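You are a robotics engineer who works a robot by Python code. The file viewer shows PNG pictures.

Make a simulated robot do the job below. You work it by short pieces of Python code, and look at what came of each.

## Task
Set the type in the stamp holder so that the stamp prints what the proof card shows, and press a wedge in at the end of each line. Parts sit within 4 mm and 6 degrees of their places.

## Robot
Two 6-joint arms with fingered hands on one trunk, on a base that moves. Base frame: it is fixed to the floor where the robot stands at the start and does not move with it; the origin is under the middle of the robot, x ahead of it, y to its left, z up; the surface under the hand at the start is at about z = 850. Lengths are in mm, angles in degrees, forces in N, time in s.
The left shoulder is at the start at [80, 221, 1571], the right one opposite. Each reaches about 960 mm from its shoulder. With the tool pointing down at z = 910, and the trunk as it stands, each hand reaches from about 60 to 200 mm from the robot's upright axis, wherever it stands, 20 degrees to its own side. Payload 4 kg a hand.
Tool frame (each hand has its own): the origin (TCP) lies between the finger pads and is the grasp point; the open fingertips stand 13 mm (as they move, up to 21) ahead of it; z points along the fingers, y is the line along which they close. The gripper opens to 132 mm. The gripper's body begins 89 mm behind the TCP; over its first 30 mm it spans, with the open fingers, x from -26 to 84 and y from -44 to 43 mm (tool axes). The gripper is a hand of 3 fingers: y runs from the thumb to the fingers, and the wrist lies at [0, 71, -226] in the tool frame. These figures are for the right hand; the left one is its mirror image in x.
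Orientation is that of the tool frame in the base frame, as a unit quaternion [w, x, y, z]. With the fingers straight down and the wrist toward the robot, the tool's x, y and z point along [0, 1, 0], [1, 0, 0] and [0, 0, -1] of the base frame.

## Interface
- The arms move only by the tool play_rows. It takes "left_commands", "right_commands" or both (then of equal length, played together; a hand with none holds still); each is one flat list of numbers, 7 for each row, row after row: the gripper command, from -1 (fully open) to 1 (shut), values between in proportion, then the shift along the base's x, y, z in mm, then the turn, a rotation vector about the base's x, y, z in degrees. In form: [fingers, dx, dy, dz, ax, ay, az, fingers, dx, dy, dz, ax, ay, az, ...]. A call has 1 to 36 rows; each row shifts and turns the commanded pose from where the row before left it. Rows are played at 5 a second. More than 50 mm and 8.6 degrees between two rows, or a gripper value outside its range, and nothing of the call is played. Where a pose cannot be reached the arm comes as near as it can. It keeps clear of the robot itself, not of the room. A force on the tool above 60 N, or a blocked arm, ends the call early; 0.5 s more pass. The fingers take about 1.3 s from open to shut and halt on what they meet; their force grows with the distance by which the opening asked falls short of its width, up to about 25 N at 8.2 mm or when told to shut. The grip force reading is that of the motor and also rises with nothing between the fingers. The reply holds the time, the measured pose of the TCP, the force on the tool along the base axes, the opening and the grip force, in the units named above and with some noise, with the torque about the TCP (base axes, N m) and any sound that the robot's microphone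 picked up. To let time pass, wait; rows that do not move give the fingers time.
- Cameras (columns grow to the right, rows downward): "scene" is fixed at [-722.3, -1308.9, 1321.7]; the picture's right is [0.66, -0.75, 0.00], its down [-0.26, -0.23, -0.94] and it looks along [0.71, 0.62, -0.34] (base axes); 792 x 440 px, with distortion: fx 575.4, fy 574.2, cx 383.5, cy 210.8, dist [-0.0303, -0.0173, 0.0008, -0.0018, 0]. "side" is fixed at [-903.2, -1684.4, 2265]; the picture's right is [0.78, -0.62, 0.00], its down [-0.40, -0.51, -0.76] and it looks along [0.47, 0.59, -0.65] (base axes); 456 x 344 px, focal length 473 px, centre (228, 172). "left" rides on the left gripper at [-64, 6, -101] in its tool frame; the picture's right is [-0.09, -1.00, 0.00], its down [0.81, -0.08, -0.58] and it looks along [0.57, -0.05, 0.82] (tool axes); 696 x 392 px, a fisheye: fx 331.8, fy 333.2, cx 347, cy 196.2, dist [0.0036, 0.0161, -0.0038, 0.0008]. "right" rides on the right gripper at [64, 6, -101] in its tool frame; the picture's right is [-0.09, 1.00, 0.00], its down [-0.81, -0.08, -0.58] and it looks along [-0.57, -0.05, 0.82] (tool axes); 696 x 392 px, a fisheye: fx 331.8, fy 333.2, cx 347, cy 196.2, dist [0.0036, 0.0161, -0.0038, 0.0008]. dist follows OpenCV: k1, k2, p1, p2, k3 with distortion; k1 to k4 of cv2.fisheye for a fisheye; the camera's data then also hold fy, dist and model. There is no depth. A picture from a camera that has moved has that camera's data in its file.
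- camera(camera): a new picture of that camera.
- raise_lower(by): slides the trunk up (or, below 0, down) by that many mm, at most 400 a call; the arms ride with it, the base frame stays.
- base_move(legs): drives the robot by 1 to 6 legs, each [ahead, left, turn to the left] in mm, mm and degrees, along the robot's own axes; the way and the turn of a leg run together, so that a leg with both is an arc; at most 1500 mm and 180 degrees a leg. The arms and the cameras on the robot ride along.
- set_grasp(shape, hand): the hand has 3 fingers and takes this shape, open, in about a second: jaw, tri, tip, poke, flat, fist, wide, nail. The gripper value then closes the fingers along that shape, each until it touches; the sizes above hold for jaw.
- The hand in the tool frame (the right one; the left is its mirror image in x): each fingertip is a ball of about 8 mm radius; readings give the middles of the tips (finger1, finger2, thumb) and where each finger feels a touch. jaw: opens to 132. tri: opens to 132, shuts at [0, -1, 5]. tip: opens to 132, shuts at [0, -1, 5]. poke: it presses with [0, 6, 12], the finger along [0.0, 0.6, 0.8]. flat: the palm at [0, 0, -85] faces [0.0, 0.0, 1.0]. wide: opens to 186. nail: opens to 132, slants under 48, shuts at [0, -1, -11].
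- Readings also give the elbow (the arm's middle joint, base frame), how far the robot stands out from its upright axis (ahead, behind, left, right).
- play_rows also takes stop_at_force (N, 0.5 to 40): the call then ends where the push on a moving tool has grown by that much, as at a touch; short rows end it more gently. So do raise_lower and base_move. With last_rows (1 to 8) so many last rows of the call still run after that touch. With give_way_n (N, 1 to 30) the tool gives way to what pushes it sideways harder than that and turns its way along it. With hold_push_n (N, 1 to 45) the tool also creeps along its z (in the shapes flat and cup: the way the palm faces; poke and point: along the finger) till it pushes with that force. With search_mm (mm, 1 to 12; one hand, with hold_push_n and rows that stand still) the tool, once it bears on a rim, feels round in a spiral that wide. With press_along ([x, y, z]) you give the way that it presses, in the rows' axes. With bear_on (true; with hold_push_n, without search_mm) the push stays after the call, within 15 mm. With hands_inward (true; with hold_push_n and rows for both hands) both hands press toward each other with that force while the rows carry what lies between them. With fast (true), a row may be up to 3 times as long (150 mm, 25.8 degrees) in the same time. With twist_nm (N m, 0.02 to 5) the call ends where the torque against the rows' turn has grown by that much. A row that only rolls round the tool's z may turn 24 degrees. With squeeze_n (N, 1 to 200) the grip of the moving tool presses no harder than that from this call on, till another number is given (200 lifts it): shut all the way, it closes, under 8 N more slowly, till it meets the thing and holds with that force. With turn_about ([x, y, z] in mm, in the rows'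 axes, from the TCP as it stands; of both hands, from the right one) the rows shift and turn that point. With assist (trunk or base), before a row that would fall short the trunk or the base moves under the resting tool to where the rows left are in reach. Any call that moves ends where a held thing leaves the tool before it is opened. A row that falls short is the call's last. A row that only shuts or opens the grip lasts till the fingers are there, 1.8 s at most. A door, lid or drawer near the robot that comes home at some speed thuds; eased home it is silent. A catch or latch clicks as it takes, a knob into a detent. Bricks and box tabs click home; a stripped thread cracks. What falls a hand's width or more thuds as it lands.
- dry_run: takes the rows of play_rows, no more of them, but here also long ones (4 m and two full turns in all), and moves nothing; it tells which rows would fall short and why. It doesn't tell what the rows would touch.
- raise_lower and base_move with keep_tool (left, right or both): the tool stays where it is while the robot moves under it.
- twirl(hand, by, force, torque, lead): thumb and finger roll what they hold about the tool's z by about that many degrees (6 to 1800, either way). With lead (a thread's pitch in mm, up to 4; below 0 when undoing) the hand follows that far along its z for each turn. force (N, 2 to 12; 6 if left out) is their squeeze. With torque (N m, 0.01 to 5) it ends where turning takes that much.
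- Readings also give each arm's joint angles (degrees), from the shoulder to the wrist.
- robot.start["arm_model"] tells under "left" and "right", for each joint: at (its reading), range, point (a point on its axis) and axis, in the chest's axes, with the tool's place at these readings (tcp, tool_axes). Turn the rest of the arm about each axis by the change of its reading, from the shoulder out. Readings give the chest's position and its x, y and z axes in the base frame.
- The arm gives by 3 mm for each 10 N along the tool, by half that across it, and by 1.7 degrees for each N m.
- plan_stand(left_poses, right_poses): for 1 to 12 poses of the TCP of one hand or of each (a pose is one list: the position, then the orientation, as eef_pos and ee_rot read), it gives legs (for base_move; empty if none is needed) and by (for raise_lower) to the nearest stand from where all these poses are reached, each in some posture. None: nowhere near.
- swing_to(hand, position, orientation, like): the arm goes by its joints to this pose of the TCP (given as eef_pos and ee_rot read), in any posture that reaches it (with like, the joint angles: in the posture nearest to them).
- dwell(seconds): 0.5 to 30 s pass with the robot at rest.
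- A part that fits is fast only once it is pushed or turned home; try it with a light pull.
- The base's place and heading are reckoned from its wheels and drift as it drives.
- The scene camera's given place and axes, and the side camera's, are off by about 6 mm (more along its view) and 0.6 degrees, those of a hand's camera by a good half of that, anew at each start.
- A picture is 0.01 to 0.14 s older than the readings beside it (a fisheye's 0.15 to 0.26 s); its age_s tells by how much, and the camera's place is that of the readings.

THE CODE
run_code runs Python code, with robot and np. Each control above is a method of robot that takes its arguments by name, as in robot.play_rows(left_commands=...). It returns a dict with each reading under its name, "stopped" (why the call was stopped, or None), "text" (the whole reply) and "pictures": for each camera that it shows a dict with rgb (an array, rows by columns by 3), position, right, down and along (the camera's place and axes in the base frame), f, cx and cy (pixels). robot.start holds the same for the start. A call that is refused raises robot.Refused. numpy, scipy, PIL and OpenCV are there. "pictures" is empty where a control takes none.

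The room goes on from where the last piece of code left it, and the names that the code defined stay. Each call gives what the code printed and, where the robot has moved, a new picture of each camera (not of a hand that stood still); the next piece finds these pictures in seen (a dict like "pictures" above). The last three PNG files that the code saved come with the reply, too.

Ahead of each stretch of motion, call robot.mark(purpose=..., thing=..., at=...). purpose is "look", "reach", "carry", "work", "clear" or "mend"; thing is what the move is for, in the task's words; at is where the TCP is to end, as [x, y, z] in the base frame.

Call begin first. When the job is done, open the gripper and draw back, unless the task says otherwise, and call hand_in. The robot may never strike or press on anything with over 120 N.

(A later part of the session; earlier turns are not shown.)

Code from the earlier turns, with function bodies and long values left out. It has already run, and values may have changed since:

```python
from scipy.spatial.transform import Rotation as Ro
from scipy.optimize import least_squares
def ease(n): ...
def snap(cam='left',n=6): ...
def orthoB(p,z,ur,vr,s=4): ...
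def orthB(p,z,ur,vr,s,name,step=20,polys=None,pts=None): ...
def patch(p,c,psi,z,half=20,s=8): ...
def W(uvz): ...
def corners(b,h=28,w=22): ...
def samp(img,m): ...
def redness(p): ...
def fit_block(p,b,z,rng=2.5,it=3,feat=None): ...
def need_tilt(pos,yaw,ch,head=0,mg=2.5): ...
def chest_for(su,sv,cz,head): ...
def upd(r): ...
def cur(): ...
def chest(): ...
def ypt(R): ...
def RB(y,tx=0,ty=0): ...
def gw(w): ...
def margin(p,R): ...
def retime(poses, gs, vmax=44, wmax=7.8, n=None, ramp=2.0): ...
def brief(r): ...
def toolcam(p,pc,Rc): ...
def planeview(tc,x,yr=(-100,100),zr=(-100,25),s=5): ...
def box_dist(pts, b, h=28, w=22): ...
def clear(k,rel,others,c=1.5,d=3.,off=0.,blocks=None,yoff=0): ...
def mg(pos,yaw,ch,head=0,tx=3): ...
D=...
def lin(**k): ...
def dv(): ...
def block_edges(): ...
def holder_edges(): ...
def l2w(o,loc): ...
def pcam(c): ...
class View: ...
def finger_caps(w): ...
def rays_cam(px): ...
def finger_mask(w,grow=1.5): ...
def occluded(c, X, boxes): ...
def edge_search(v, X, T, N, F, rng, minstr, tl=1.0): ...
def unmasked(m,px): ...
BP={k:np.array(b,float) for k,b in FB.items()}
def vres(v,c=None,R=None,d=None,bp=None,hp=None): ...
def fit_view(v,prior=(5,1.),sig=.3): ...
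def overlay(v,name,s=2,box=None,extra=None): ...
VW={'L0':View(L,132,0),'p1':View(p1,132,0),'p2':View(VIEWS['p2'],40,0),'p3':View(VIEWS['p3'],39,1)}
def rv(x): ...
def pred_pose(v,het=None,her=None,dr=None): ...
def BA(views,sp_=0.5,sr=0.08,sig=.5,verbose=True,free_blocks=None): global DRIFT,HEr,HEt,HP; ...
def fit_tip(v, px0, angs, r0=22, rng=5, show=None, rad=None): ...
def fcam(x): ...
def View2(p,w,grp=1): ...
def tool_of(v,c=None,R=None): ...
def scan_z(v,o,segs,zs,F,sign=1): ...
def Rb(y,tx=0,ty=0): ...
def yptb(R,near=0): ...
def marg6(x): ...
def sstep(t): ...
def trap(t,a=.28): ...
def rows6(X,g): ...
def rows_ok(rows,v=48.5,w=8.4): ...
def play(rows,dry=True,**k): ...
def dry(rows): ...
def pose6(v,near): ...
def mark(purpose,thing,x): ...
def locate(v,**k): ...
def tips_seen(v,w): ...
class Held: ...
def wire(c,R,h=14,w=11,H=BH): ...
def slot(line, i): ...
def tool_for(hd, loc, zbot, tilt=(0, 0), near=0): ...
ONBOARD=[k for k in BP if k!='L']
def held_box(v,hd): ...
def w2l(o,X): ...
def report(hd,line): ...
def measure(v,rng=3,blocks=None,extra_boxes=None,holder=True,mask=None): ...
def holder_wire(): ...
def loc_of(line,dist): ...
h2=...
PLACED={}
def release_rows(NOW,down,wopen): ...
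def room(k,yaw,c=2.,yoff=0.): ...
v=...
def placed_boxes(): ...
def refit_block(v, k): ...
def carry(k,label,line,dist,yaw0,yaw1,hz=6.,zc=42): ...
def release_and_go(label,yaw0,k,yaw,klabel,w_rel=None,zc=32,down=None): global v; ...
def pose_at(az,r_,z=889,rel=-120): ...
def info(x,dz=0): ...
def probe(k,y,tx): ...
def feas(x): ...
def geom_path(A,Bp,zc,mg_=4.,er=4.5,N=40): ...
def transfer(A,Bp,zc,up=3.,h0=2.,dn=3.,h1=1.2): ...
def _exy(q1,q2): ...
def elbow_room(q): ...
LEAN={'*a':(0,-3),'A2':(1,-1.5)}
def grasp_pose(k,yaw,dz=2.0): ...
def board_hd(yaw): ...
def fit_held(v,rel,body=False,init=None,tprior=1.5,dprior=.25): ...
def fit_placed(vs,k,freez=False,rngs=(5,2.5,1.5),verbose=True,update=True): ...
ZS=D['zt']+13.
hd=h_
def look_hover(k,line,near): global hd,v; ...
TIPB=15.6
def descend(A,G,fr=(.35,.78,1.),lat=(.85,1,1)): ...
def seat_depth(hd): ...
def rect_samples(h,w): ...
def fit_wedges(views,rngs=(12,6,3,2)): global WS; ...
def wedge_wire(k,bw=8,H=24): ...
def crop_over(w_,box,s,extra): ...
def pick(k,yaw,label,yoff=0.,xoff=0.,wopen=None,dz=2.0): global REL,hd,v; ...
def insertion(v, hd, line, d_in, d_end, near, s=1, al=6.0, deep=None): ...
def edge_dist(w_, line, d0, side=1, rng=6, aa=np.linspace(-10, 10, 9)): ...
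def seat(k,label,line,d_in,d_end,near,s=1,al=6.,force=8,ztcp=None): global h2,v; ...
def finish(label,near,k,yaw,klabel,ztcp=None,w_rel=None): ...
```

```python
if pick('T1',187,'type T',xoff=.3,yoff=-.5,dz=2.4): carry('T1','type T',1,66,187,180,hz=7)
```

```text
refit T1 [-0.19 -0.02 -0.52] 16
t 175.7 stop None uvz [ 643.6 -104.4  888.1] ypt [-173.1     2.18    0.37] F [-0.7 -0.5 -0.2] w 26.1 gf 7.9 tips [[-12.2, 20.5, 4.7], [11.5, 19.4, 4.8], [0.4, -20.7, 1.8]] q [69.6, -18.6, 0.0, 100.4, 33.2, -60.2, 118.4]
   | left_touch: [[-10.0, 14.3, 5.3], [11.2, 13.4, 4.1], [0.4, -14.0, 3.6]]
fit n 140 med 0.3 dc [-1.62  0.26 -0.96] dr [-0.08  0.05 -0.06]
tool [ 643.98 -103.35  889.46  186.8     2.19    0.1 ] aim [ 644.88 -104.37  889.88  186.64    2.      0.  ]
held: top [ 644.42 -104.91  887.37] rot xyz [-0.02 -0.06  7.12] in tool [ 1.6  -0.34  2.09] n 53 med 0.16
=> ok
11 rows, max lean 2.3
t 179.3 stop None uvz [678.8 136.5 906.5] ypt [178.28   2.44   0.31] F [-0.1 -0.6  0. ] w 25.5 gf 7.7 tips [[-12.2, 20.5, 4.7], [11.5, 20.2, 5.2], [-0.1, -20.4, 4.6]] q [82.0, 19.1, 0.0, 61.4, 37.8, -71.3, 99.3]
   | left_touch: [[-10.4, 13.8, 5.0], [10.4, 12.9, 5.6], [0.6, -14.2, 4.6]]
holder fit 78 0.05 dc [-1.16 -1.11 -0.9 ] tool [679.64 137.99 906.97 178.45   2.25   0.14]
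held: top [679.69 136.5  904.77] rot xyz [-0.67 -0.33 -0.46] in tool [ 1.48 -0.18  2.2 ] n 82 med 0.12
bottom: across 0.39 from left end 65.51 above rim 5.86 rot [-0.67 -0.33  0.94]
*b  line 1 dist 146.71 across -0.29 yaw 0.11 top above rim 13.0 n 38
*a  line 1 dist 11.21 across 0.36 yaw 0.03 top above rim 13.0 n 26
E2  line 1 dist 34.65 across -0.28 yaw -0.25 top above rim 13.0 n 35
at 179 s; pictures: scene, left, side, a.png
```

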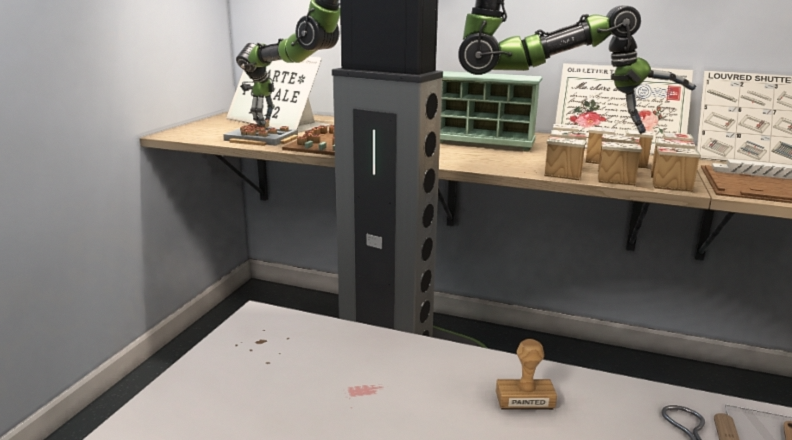

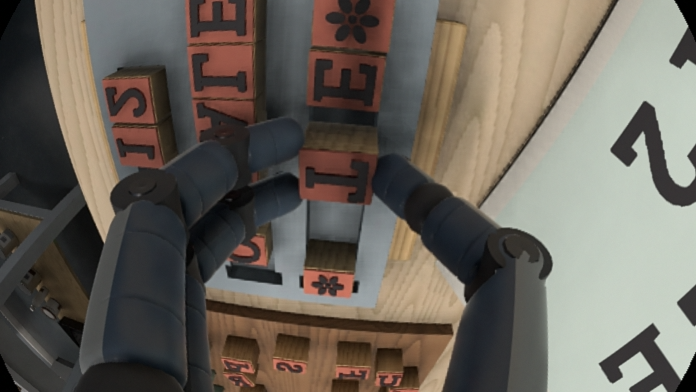

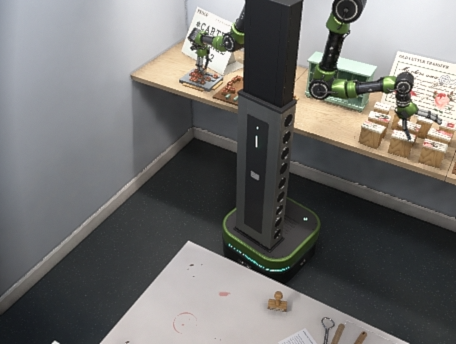

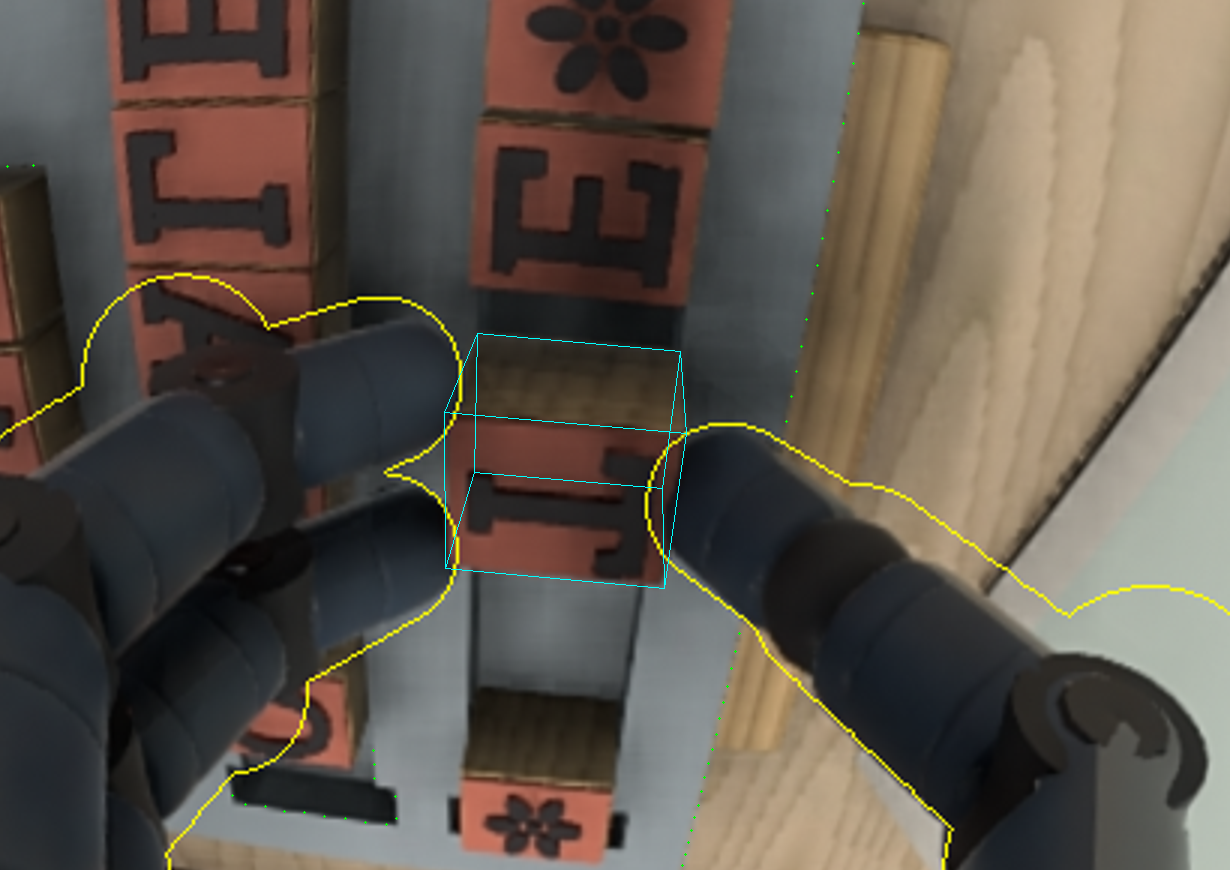

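```python
def release_and_go(label,yaw0,k,yaw,klabel,w_rel=None,zc=32,down=0,wn=None):
    global v
    NOW=pose6(v,yaw0); w0=22 if REL%180 else 28; w_rel=w_rel or w0+4
    if down<1.2: down=0
    rows,A=release_rows(NOW,down,w_rel)
    rel=int(90*round((yaw-BP[k][2])/90)); wn=wn or (22 if rel%180 else 28)+4
    H=grasp_pose(k,yaw)+[0,0,23,0,0,0]
    X=transfer(A,H,D['zb']+zc,up=2.5,h0=1.7,dn=3,h1=.6); g=np.full(len(X)-1,gw(wn)); g[:3]=gw(w_rel); r2=rows6(X,g); print(len(r2),'rows, max lean',X[:,4].max().round(1),'room',room(k,yaw))
    if not dry(r2): print(X.round(1)); return False
    mark('clear',label,A); r=play(rows)
    if r['stopped']: return False
    mark('reach',klabel,H); r=play(r2)
    if r['stopped']: return False
    v=VW['h'+k]=View2(snap()[0],wn); locate(v,blocks=ONBOARD,holder=False); print('tool',pose6(v,yaw).round(2),'aim',H.round(2)); return True
def finish(label,near,k,yaw,klabel,ztcp=None,w_rel=None,wn=None):
    z=pose6(v,near)[2]; zmin=D['zt']+TIPB+.3 if ztcp is None else ZS+ztcp
    down=min(z-zmin,h2.c[2]-ZS-.3); return release_and_go(label,near,k,yaw,klabel,down=max(0,float(down)),w_rel=w_rel,wn=wn)
if seat('T1','type T',1,62,53.2,180,ztcp=5.5): finish('type T',180,'S',175,'type S',ztcp=5.5,w_rel=31.2,wn=31.2)
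```

```text
t 182.0 stop None uvz [680.5 147.5 893.2] ypt [177.41   2.72  -0.45] F [-1.6 -1.8 -0.4] w 24.8 gf 7.6 tips [[-12.2, 20.5, 4.7], [11.5, 20.2, 5.2], [-0.1, -20.4, 4.6]] q [82.2, 21.8, 0.0, 55.1, 38.3, -68.6, 95.6]
   | left_touch: [[-10.6, 13.5, 5.1], [11.0, 14.2, 5.3], [0.0, -14.2, 4.0]]
holder fit 90 0.06 tool [680.64 147.99 893.39 177.37   2.8   -0.52] aim [679.73 149.99 891.93 177.55   2.59  -0.53]
held: top [680.15 146.23 891.11] rot xyz [-0.04  0.14 -1.29] in tool [1.8  0.29 2.28] n 53 med 0.11
bottom: across 0.4 from left end 55.5 above rim -7.8 rot [-0.04  0.14  0.1 ]
seated depth 7.7 slip 0.6 (1, 55.48643028252271)
9 rows, max lean 2.8 room [[('P', -2.9)], [('F', 1.3)]]
t 183.0 stop None uvz [681.1 149.9 892.7] ypt [177.41   2.79  -0.55] F [-0.3 -0.5 -0.7] w 30.0 gf 0.2 tips [[-12.4, 23.2, 5.1], [11.7, 22.9, 4.9], [-0.9, -23.9, 3.9]] q [82.2, 21.9, 0.0, 55.0, 38.3, -68.6, 95.5]
t 186.2 stop None uvz [646.4 -54.4 910. ] ypt [175.75   1.88  -0.04] F [-0.4 -1.1  0.2] w 30.7 gf 0.0 tips [[-12.4, 23.2, 5.1], [11.7, 22.9, 4.9], [-0.9, -23.9, 3.9]] q [75.6, -11.4, 0.0, 98.3, 36.5, -73.8, 106.0]
fit n 93 med 0.14 dc [-1.78 -0.49  0.22] dr [-0.1  -0.03 -0.04]
tool [646.65 -55.09 911.84 175.68   1.88  -0.28] aim [647.77 -58.33 912.5  175.34   2.     0.  ]
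at 186 s; pictures: scene, left, side, b.png
```

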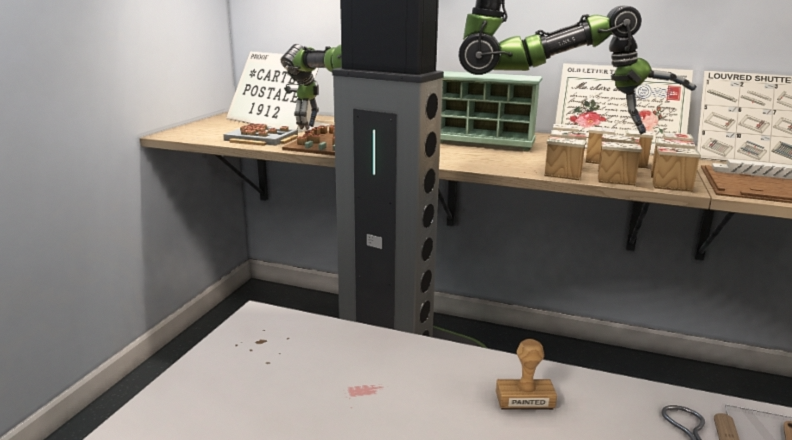

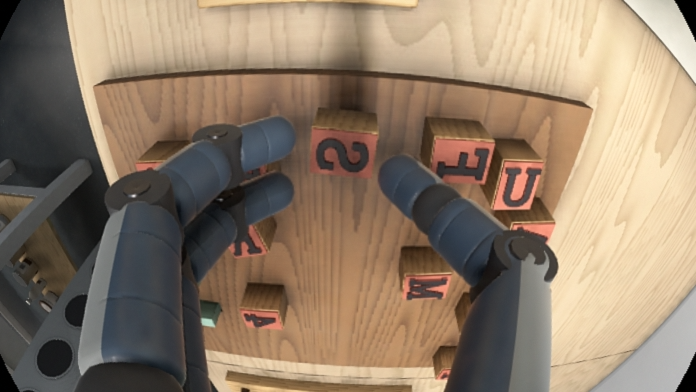

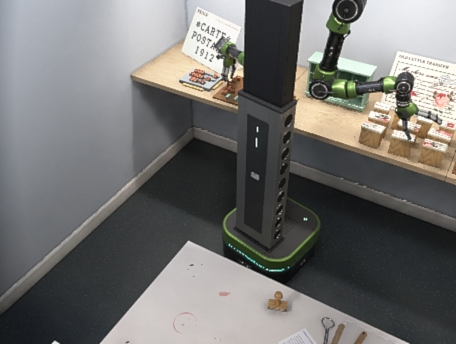

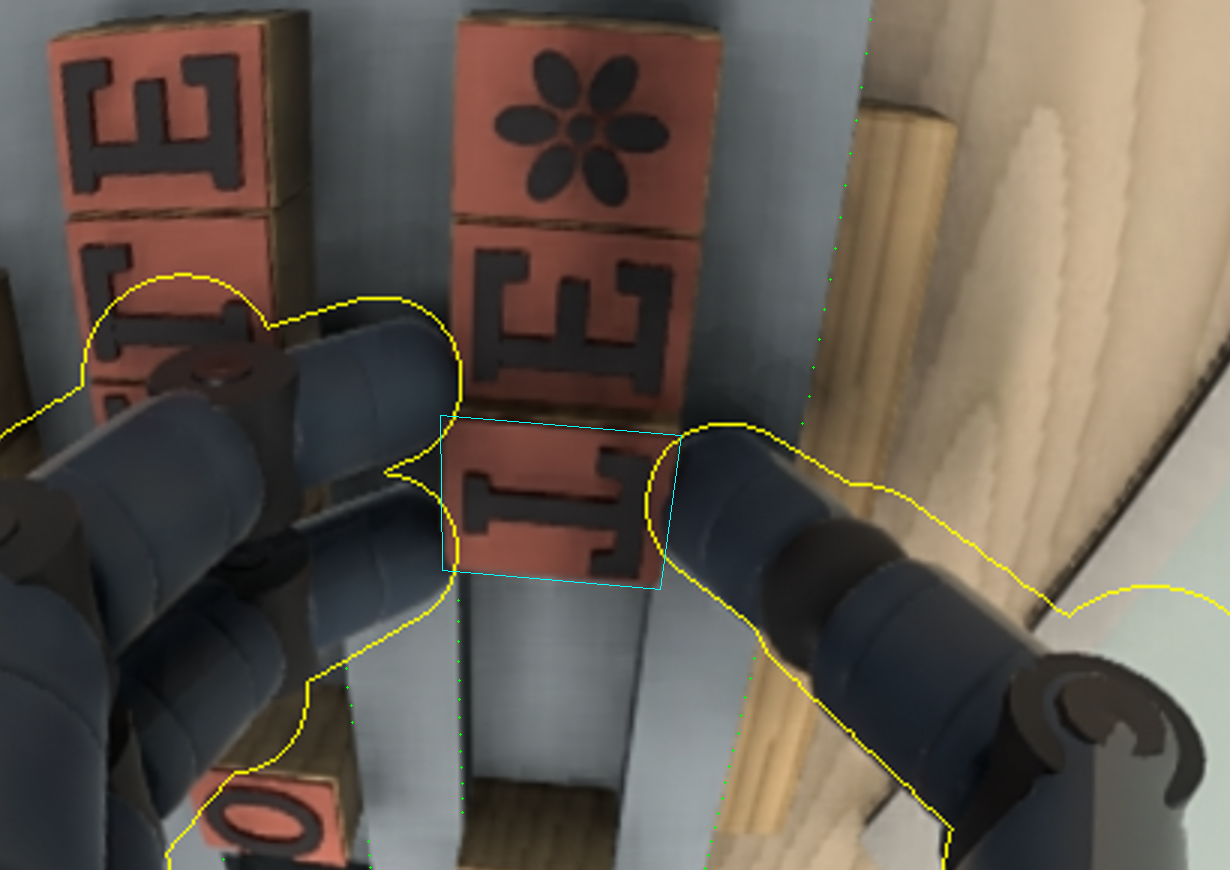

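```python
LEAN['S']=(3.5,0); PLACED['E2']=(1,33.3)
if pick('S',175,'type S',xoff=.3,yoff=-.9,dz=2.5,wopen=31.2): carry('S','type S',2,102.5,175,180,hz=18,zc=44)
```

```text
refit S [ 0.05 -0.03  0.14] 20
t 188.2 stop None uvz [649.1 -58.  888.5] ypt [175.26   3.28   0.01] F [ 0.6 -0.   0.3] w 24.4 gf 7.9 tips [[-12.7, 19.2, 6.0], [11.8, 20.0, 5.0], [-0.3, -20.8, 3.8]] q [73.9, -10.7, 0.0, 94.2, 35.5, -70.9, 105.5]
   | left_touch: [[-11.1, 13.2, 4.4], [10.2, 13.7, 6.2], [0.3, -15.4, 4.1]]
fit n 62 med 0.36 dc [-4.63  1.29 -2.72] dr [ 1.03 -0.98 -0.54]
tool [648.89 -58.91 888.78 175.41   2.09   1.07] aim [648.69 -58.73 889.94 175.48   3.5    0.  ]
held: top [649.4  -58.67 887.17] rot xyz [-0.14 -0.04 -7.36] in tool [-0.31 -0.55  1.58] n 49 med 0.23
=> ok
9 rows, max lean 2.1
t 191.0 stop None uvz [629.3  99.7 918.3] ypt [-178.98    3.56    0.03] F [-0.4  1.4 -0.8] w 24.1 gf 8.1 tips [[-12.7, 19.2, 6.0], [11.8, 20.0, 5.0], [-0.3, -20.8, 3.8]] q [85.6, 9.4, 0.0, 77.2, 35.5, -76.8, 102.5]
   | left_touch: [[-10.8, 13.4, 5.8], [10.8, 14.7, 5.9], [0.5, -14.5, 4.0]]
holder fit 106 0.08 dc [-0.62  0.34 -0.89] tool [629.97 100.99 918.98 181.03   3.72  -0.01]
held: top [630.44 100.62 916.11] rot xyz [-1.08  0.57 -1.96] in tool [ 0.38 -0.65  2.84] n 73 med 0.17
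bottom: across -0.38 from left end 102.76 above rim 17.21 rot [-1.08  0.57 -0.57]
L not seen
O not seen
A2  line 2 dist 55.33 across -0.15 yaw 0.39 top above rim 13.0 n 34
E1 not seen
T2  line 2 dist 78.1 across 0.0 yaw -0.98 top above rim 13.0 n 32
at 191 s; pictures: scene, left, side, a.png
```

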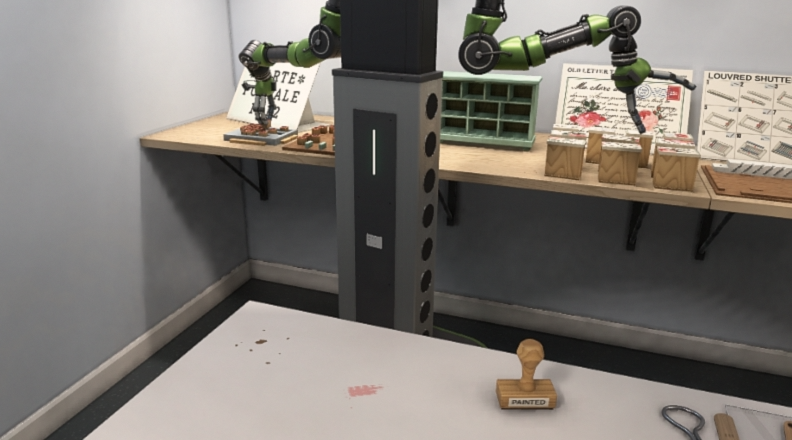

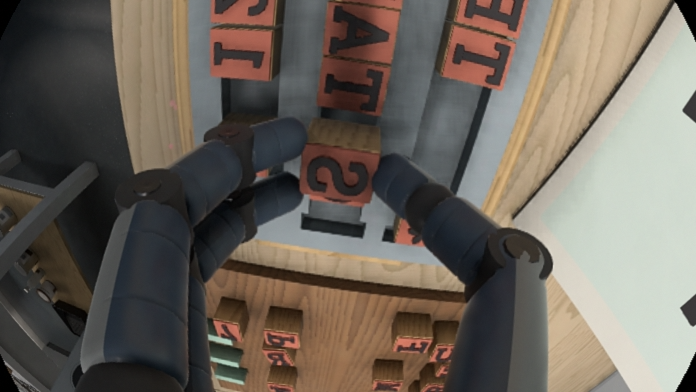

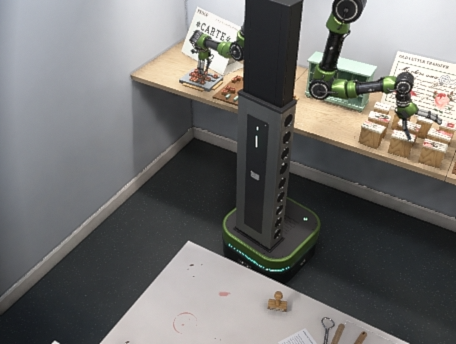

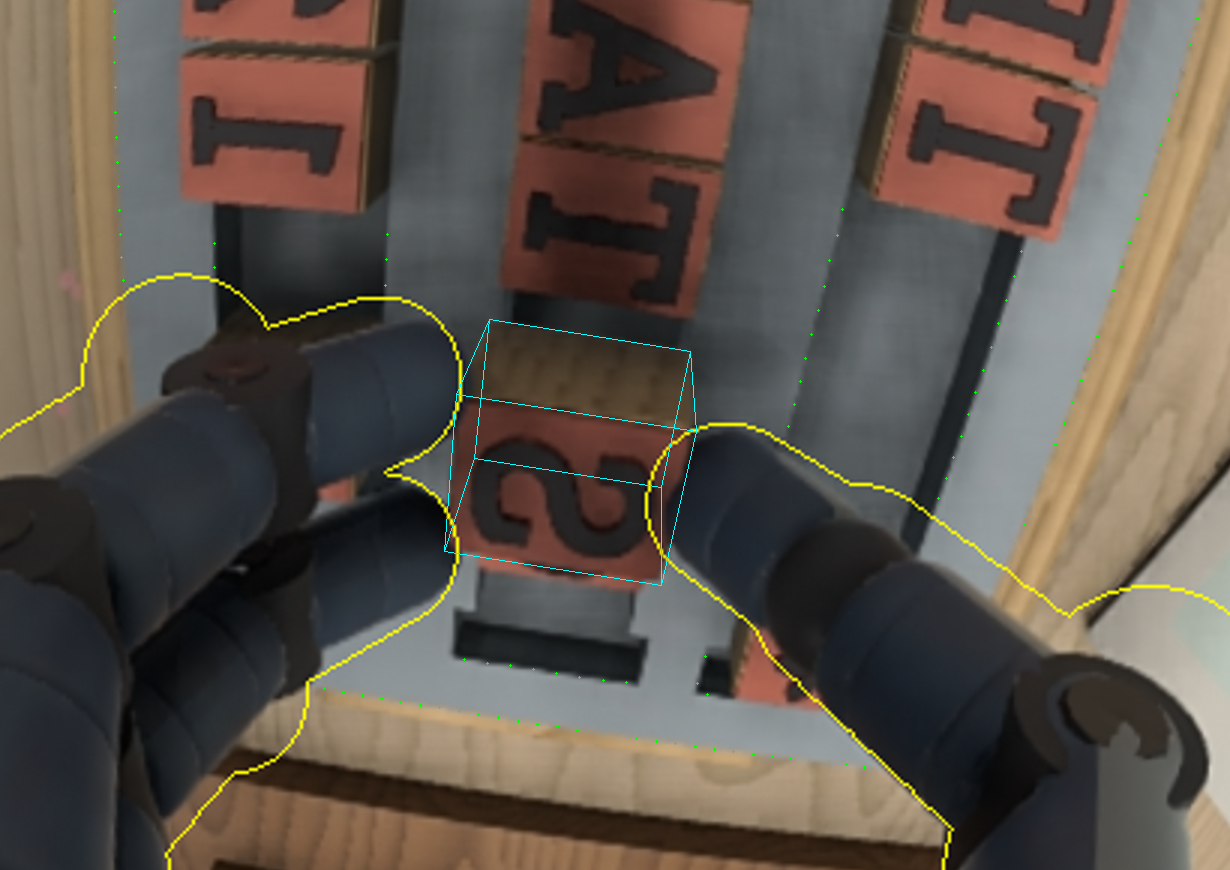

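```python
hd=fit_held(v,REL,body=True,init=(hd.tc,hd.tR),dprior=1.); report(hd,2); print(edge_dist(v,2,137.2,rng=4))
seat('S','type S',2,(102.2,102.0),100.5,180,ztcp=5.5)
```

```text
held: top [630.36 100.22 915.31] rot xyz [-1.06  0.31 -1.76] in tool [ 0.77 -0.61  3.64] n 74 med 0.11
bottom: across -0.34 from left end 103.15 above rim 16.41 rot [-1.06  0.31 -0.37]
[136.9 136.8 137.  137.1 137.3 137.2 137.  136.8 136.8]
t 193.9 stop None uvz [630.3 102.3 892. ] ypt [-178.53    2.99   -1.19] F [-0.4 -0.4  0.9] w 24.1 gf 7.9 tips [[-12.7, 19.2, 6.0], [11.8, 20.0, 5.0], [-0.3, -20.8, 3.8]] q [85.8, 9.6, 0.0, 72.3, 36.6, -71.9, 99.0]
   | left_touch: [[-11.1, 13.0, 5.6], [10.0, 13.7, 5.1], [0.0, -15.3, 4.2]]
holder fit 103 0.06 tool [629.75 100.77 893.42 181.46   3.23  -1.11] aim [630.2  103.1  891.95 181.47   3.36  -1.06]
held: top [630.14  99.89 889.67] rot xyz [ 0.43 -0.1  -1.48] in tool [ 0.96 -0.58  3.7 ] n 45 med 0.15
bottom: across -0.37 from left end 102.84 above rim -9.24 rot [ 0.43 -0.1  -0.09]
seated depth 9.2 slip 0.2 (2, 103.02732418231489)
at 194 s; pictures: scene, left, side, b.png
```

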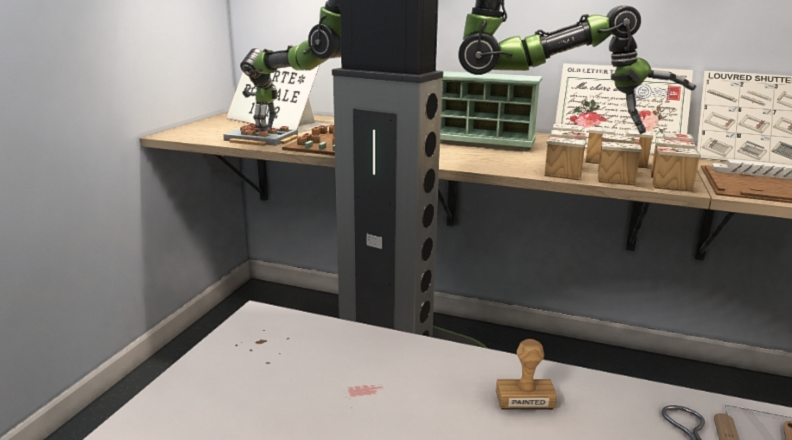

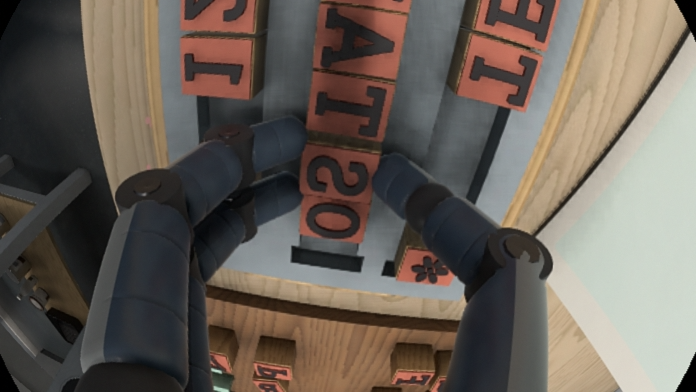

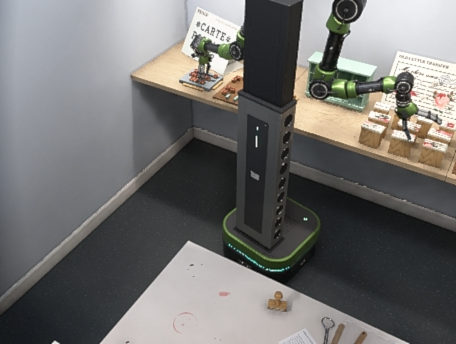

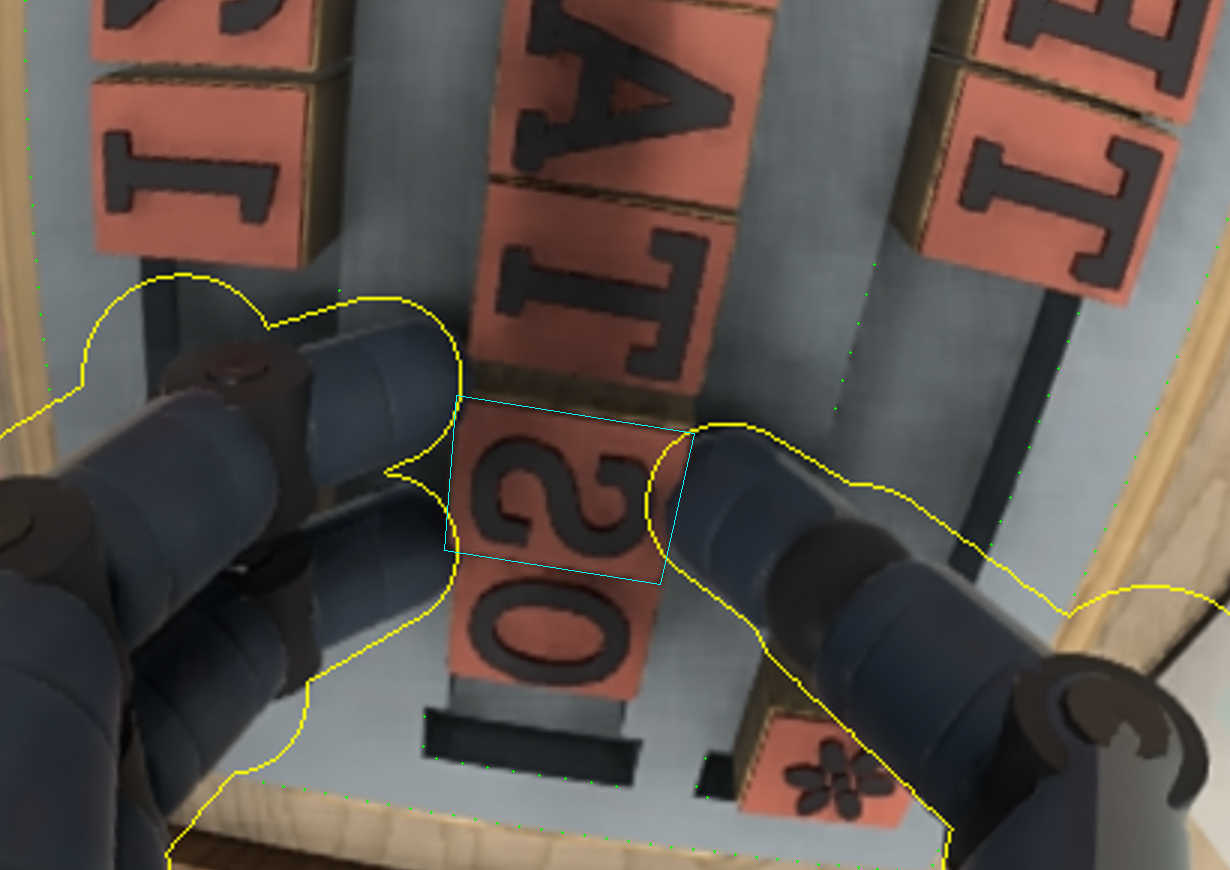

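```python
def fit_view(v,prior=(1.5,.15),sig=.5):
    c0,R0=pred_pose(v); x0=np.r_[v.c-c0,np.degrees(Ro.from_matrix(v.R@R0.T).as_rotvec())]
    def f(x):
        e=vres(v,c0+x[:3],rv(x[3:])@R0)/sig; return np.r_[np.sign(e)*np.sqrt(2*(np.sqrt(1+e*e)-1)),x[:3]/prior[0],x[3:]/prior[1]]
    s=least_squares(f,x0); v.c=c0+s.x[:3]; v.R=rv(s.x[3:])@R0
    return np.median(abs(vres(v)))
finish('type S',180,'P',180,'type P',ztcp=5.5,w_rel=31.5,wn=31.5)
```

```text
9 rows, max lean 3.2 room [[('7', -0.1)], []]
t 195.0 stop None uvz [630.2 102.7 892.2] ypt [-178.53    2.99   -1.19] F [ 0.1 -0.2 -0.3] w 32.4 gf 0.1 tips [[-11.4, 23.4, 4.7], [12.0, 23.2, 4.9], [-0.6, -24.7, 4.1]] q [85.8, 9.6, 0.0, 72.3, 36.6, -71.9, 99.0]
t 197.7 stop None uvz [600.8 -73.8 910.9] ypt [-179.17    1.56   -0.06] F [ 0.  -0.5 -0.4] w 33.1 gf 0.1 tips [[-11.4, 23.4, 4.7], [11.6, 24.3, 5.0], [-0.6, -24.7, 4.1]] q [82.3, -17.5, 0.0, 103.4, 37.2, -73.9, 103.9]
fit n 116 med 0.32 dc [-1.14  1.11 -1.51] dr [ 0.36  0.12 -0.09]
tool [601.9  -73.34 911.26 180.58   1.57   0.21] aim [600.07 -73.64 912.5  180.51   2.     0.  ]
at 198 s; pictures: scene, left, side
```

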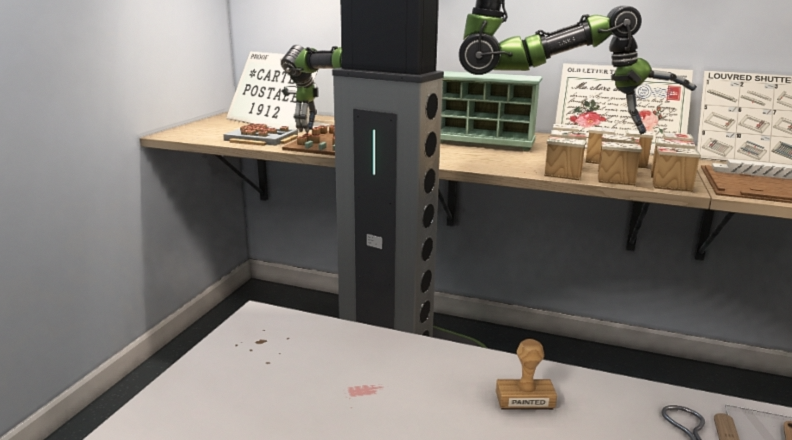

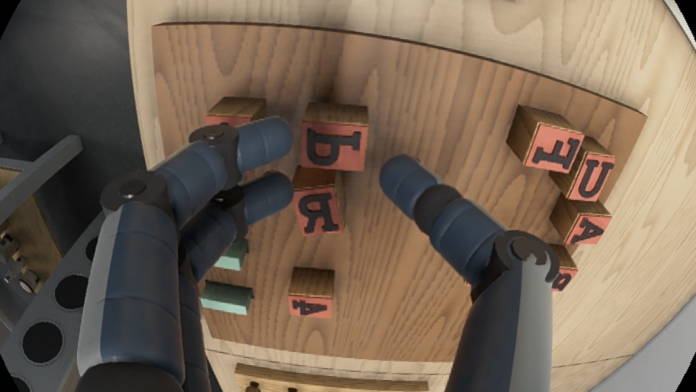

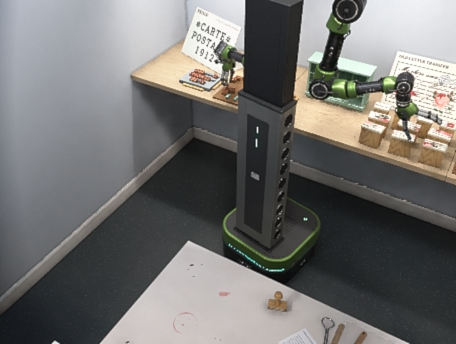

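```python
def refit_free(v,k,update=True,verbose=True):
    b0=BP[k].copy(); keep=(v.meas,v.blocks)
    for rng in (8,4,2):
        measure(v,rng,blocks=[k],holder=False)
        if not v.meas or len(v.meas[0][1])<9: BP[k]=b0; v.meas,v.blocks=keep; return None
        _,A,px,n=v.meas[0]; d=dv()
        BP[k]=least_squares(lambda x: np.r_[((v.pr(l2w(x,A@d))-px)*n).sum(1)/.4,(x-b0)/[3,3,5]],BP[k],loss='soft_l1').x
    out=BP[k]-b0
    if verbose: print(k,out.round(2),len(A))
    if not update: BP[k]=b0
    v.meas,v.blocks=keep; return out
locate(v,blocks=[k for k in ONBOARD if k!='P'],holder=False); print(pose6(v,180).round(2))
for k in ONBOARD: refit_free(v,k,update=(k=='P'))
measure(v,2,blocks=ONBOARD,holder=False); overlay(v,'a.png',2); print(room('P',180))
```

```text
fit n 102 med 0.3 dc [-1.41  1.05 -1.38] dr [ 0.32  0.07 -0.08]
[601.72 -73.33 911.34 180.62   1.53   0.16]
A1 [-0.18  0.2  -0.07] 16
U [-0.19 -0.04 -0.3 ] 21
F [ 0.34 -0.03 -0.05] 22
P [-1.08  0.    1.36] 19
R [-0.21 -0.03 -1.16] 19
4 [0.13 0.19 0.35] 21
[[('7', -1.3)], []]
at 198 s; pictures: a.png
```

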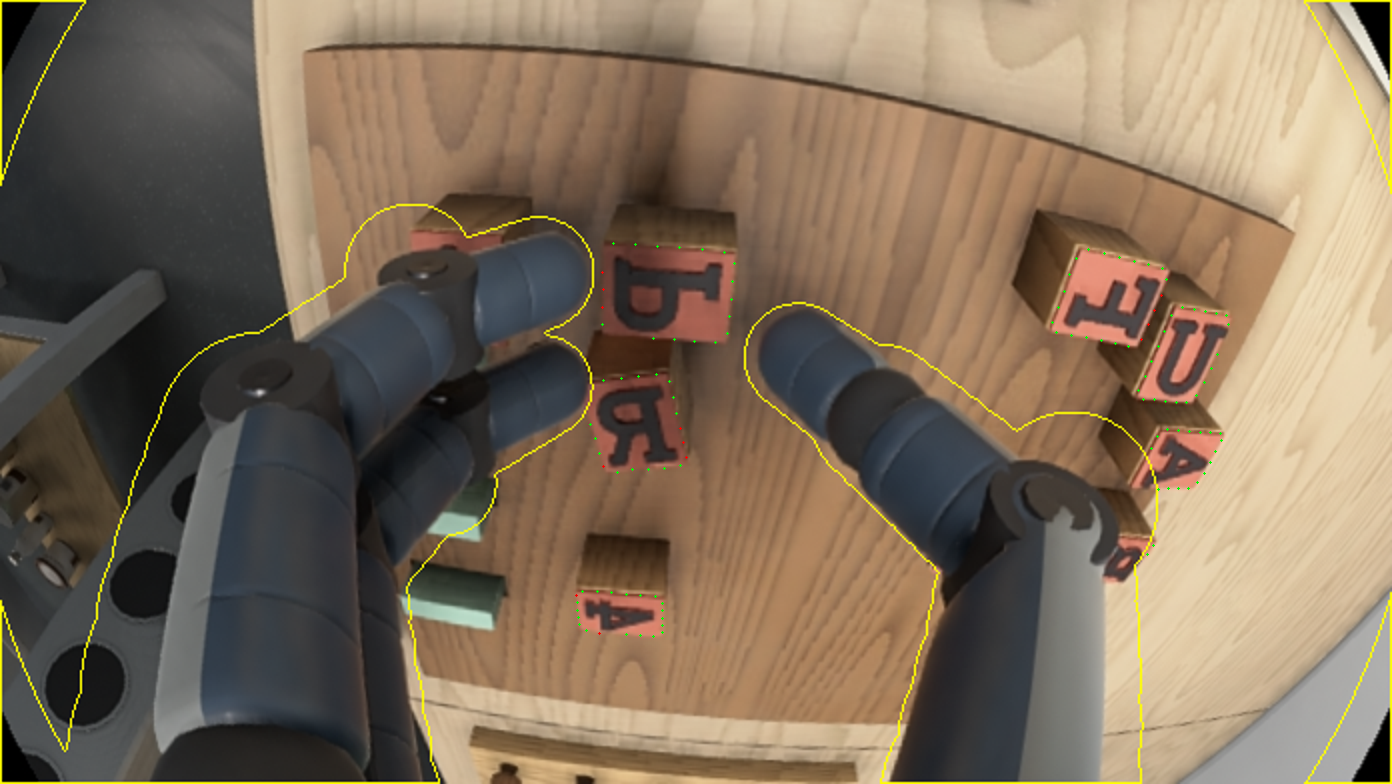

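```python
LEAN['P']=(3.2,0)
if pick('P',181,'type P',xoff=.2,yoff=-.9,dz=2.4,wopen=31.5): carry('P','type P',2,153.5,181,0,hz=18,zc=44)
```

```text
refit P [-0.   -0.    0.02] 19
t 199.8 stop None uvz [598.8 -73.1 889. ] ypt [-178.24    3.37   -0.11] F [ 0.   0.  -0.2] w 25.7 gf 8.3 tips [[-12.0, 20.0, 5.2], [12.3, 19.2, 5.0], [0.7, -20.5, 3.9]] q [81.5, -16.7, 0.0, 99.3, 35.8, -70.6, 103.9]
   | left_touch: [[-9.2, 14.6, 4.6], [11.1, 13.2, 4.4], [-0.1, -13.4, 4.5]]
fit n 112 med 0.33 dc [-0.35  0.18 -2.71] dr [ 0.32  0.07 -0.16]
tool [599.24 -72.7  889.55 181.63   3.15   0.17] aim [599.9  -73.81 889.85 181.88   3.2    0.  ]
held: top [599.24 -74.2  887.03] rot xyz [  -0.01    0.05 -176.39] in tool [ 1.49 -0.09  2.52] n 47 med 0.27
=> ok
29 rows, max lean 21.2
t 206.1 stop None uvz [629.4  48.3 919.6] ypt [-3.01  3.6  -0.09] F [ 0.   0.9 -0.4] w 25.0 gf 8.5 tips [[-12.0, 20.0, 5.2], [12.3, 19.2, 5.0], [0.0, -20.8, 4.5]] q [69.3, 9.1, 0.0, 77.6, -32.0, -104.5, -63.3]
   | left_touch: [[-8.6, 15.5, 4.6], [10.9, 12.2, 5.5], [-0.2, -14.7, 4.0]]
holder fit 129 0.11 dc [0.96 0.88 0.79] tool [629.15  47.78 920.7   -2.9    3.56  -0.15]
held: top [629.46  49.9  917.67] rot xyz [ 1.5  -0.42  0.48] in tool [2.14 0.01 3.03] n 75 med 0.12
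bottom: across 0.28 from left end 152.36 above rim 18.77 rot [ 1.5  -0.42  1.87]
L   line 2 dist 37.14 across -0.28 yaw -0.38 top above rim 13.0 n 24
O not seen
A2  line 2 dist 54.07 across -0.3 yaw 0.28 top above rim 13.0 n 27
E1  line 2 dist 11.44 across -0.17 yaw 0.14 top above rim 13.0 n 23
T2  line 2 dist 76.8 across -0.1 yaw -0.95 top above rim 13.0 n 33
S   line 2 dist 100.52 across -0.45 yaw 0.04 top above rim 13.0 n 40
at 206 s; pictures: scene, left, side, a.png
```

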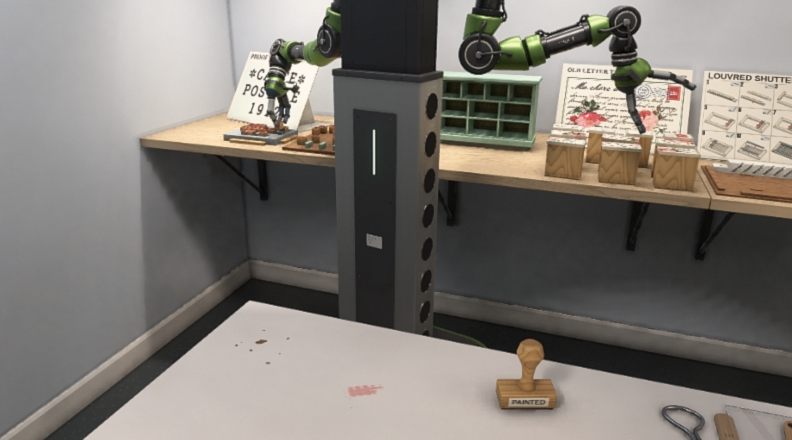

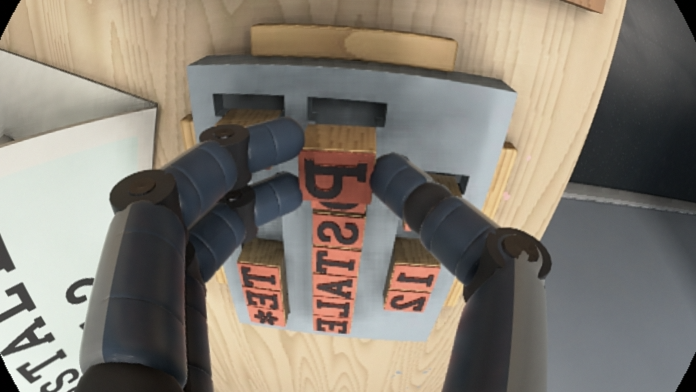

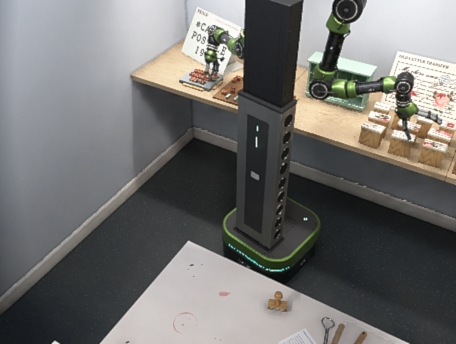

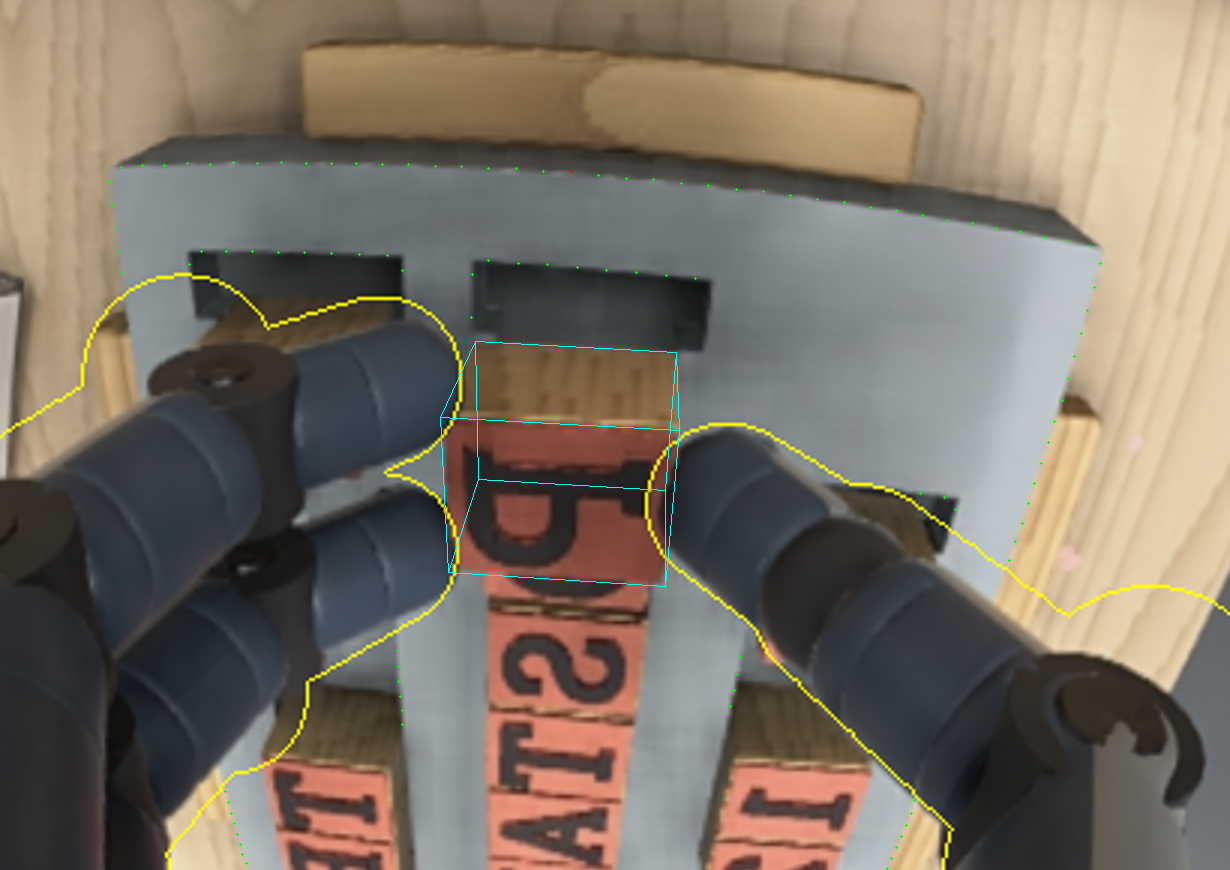

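```python
PLACED['L']=(2,33.2); PLACED['A2']=(2,55.2); PLACED['E1']=(2,11.2); PLACED['T2']=(2,77.5)
ok=seat('P','type P',2,(152.8,152.6),141.8,0,s=-1,ztcp=5.5)
```

```text
t 209.5 stop None uvz [630.7  58.9 889.4] ypt [-4.94  2.93 -1.82] F [-1.8 -1.6  1.1] w 24.6 gf 8.0 tips [[-12.0, 20.0, 5.2], [12.3, 19.2, 5.0], [0.0, -20.8, 4.5]] q [70.0, 12.8, 0.0, 67.7, -31.9, -99.3, -63.1]
   | left_touch: [[-9.2, 15.0, 4.7], [10.9, 12.7, 5.1], [0.3, -13.2, 4.7]]
holder fit 120 0.1 tool [629.7   56.95 890.58  -4.81   2.98  -1.89] aim [629.26  59.09 891.96  -4.68   3.23  -1.67]
held: top [630.07  59.13 886.96] rot xyz [-1.05  0.16 -1.25] in tool [ 2.32 -0.    3.55] n 45 med 0.24
bottom: across 0.44 from left end 144.24 above rim -11.95 rot [-1.05  0.16  0.14]
seated depth 11.4 slip 0.5 (2, 143.77694002381676)
at 209 s; pictures: scene, left, side, b.png
```

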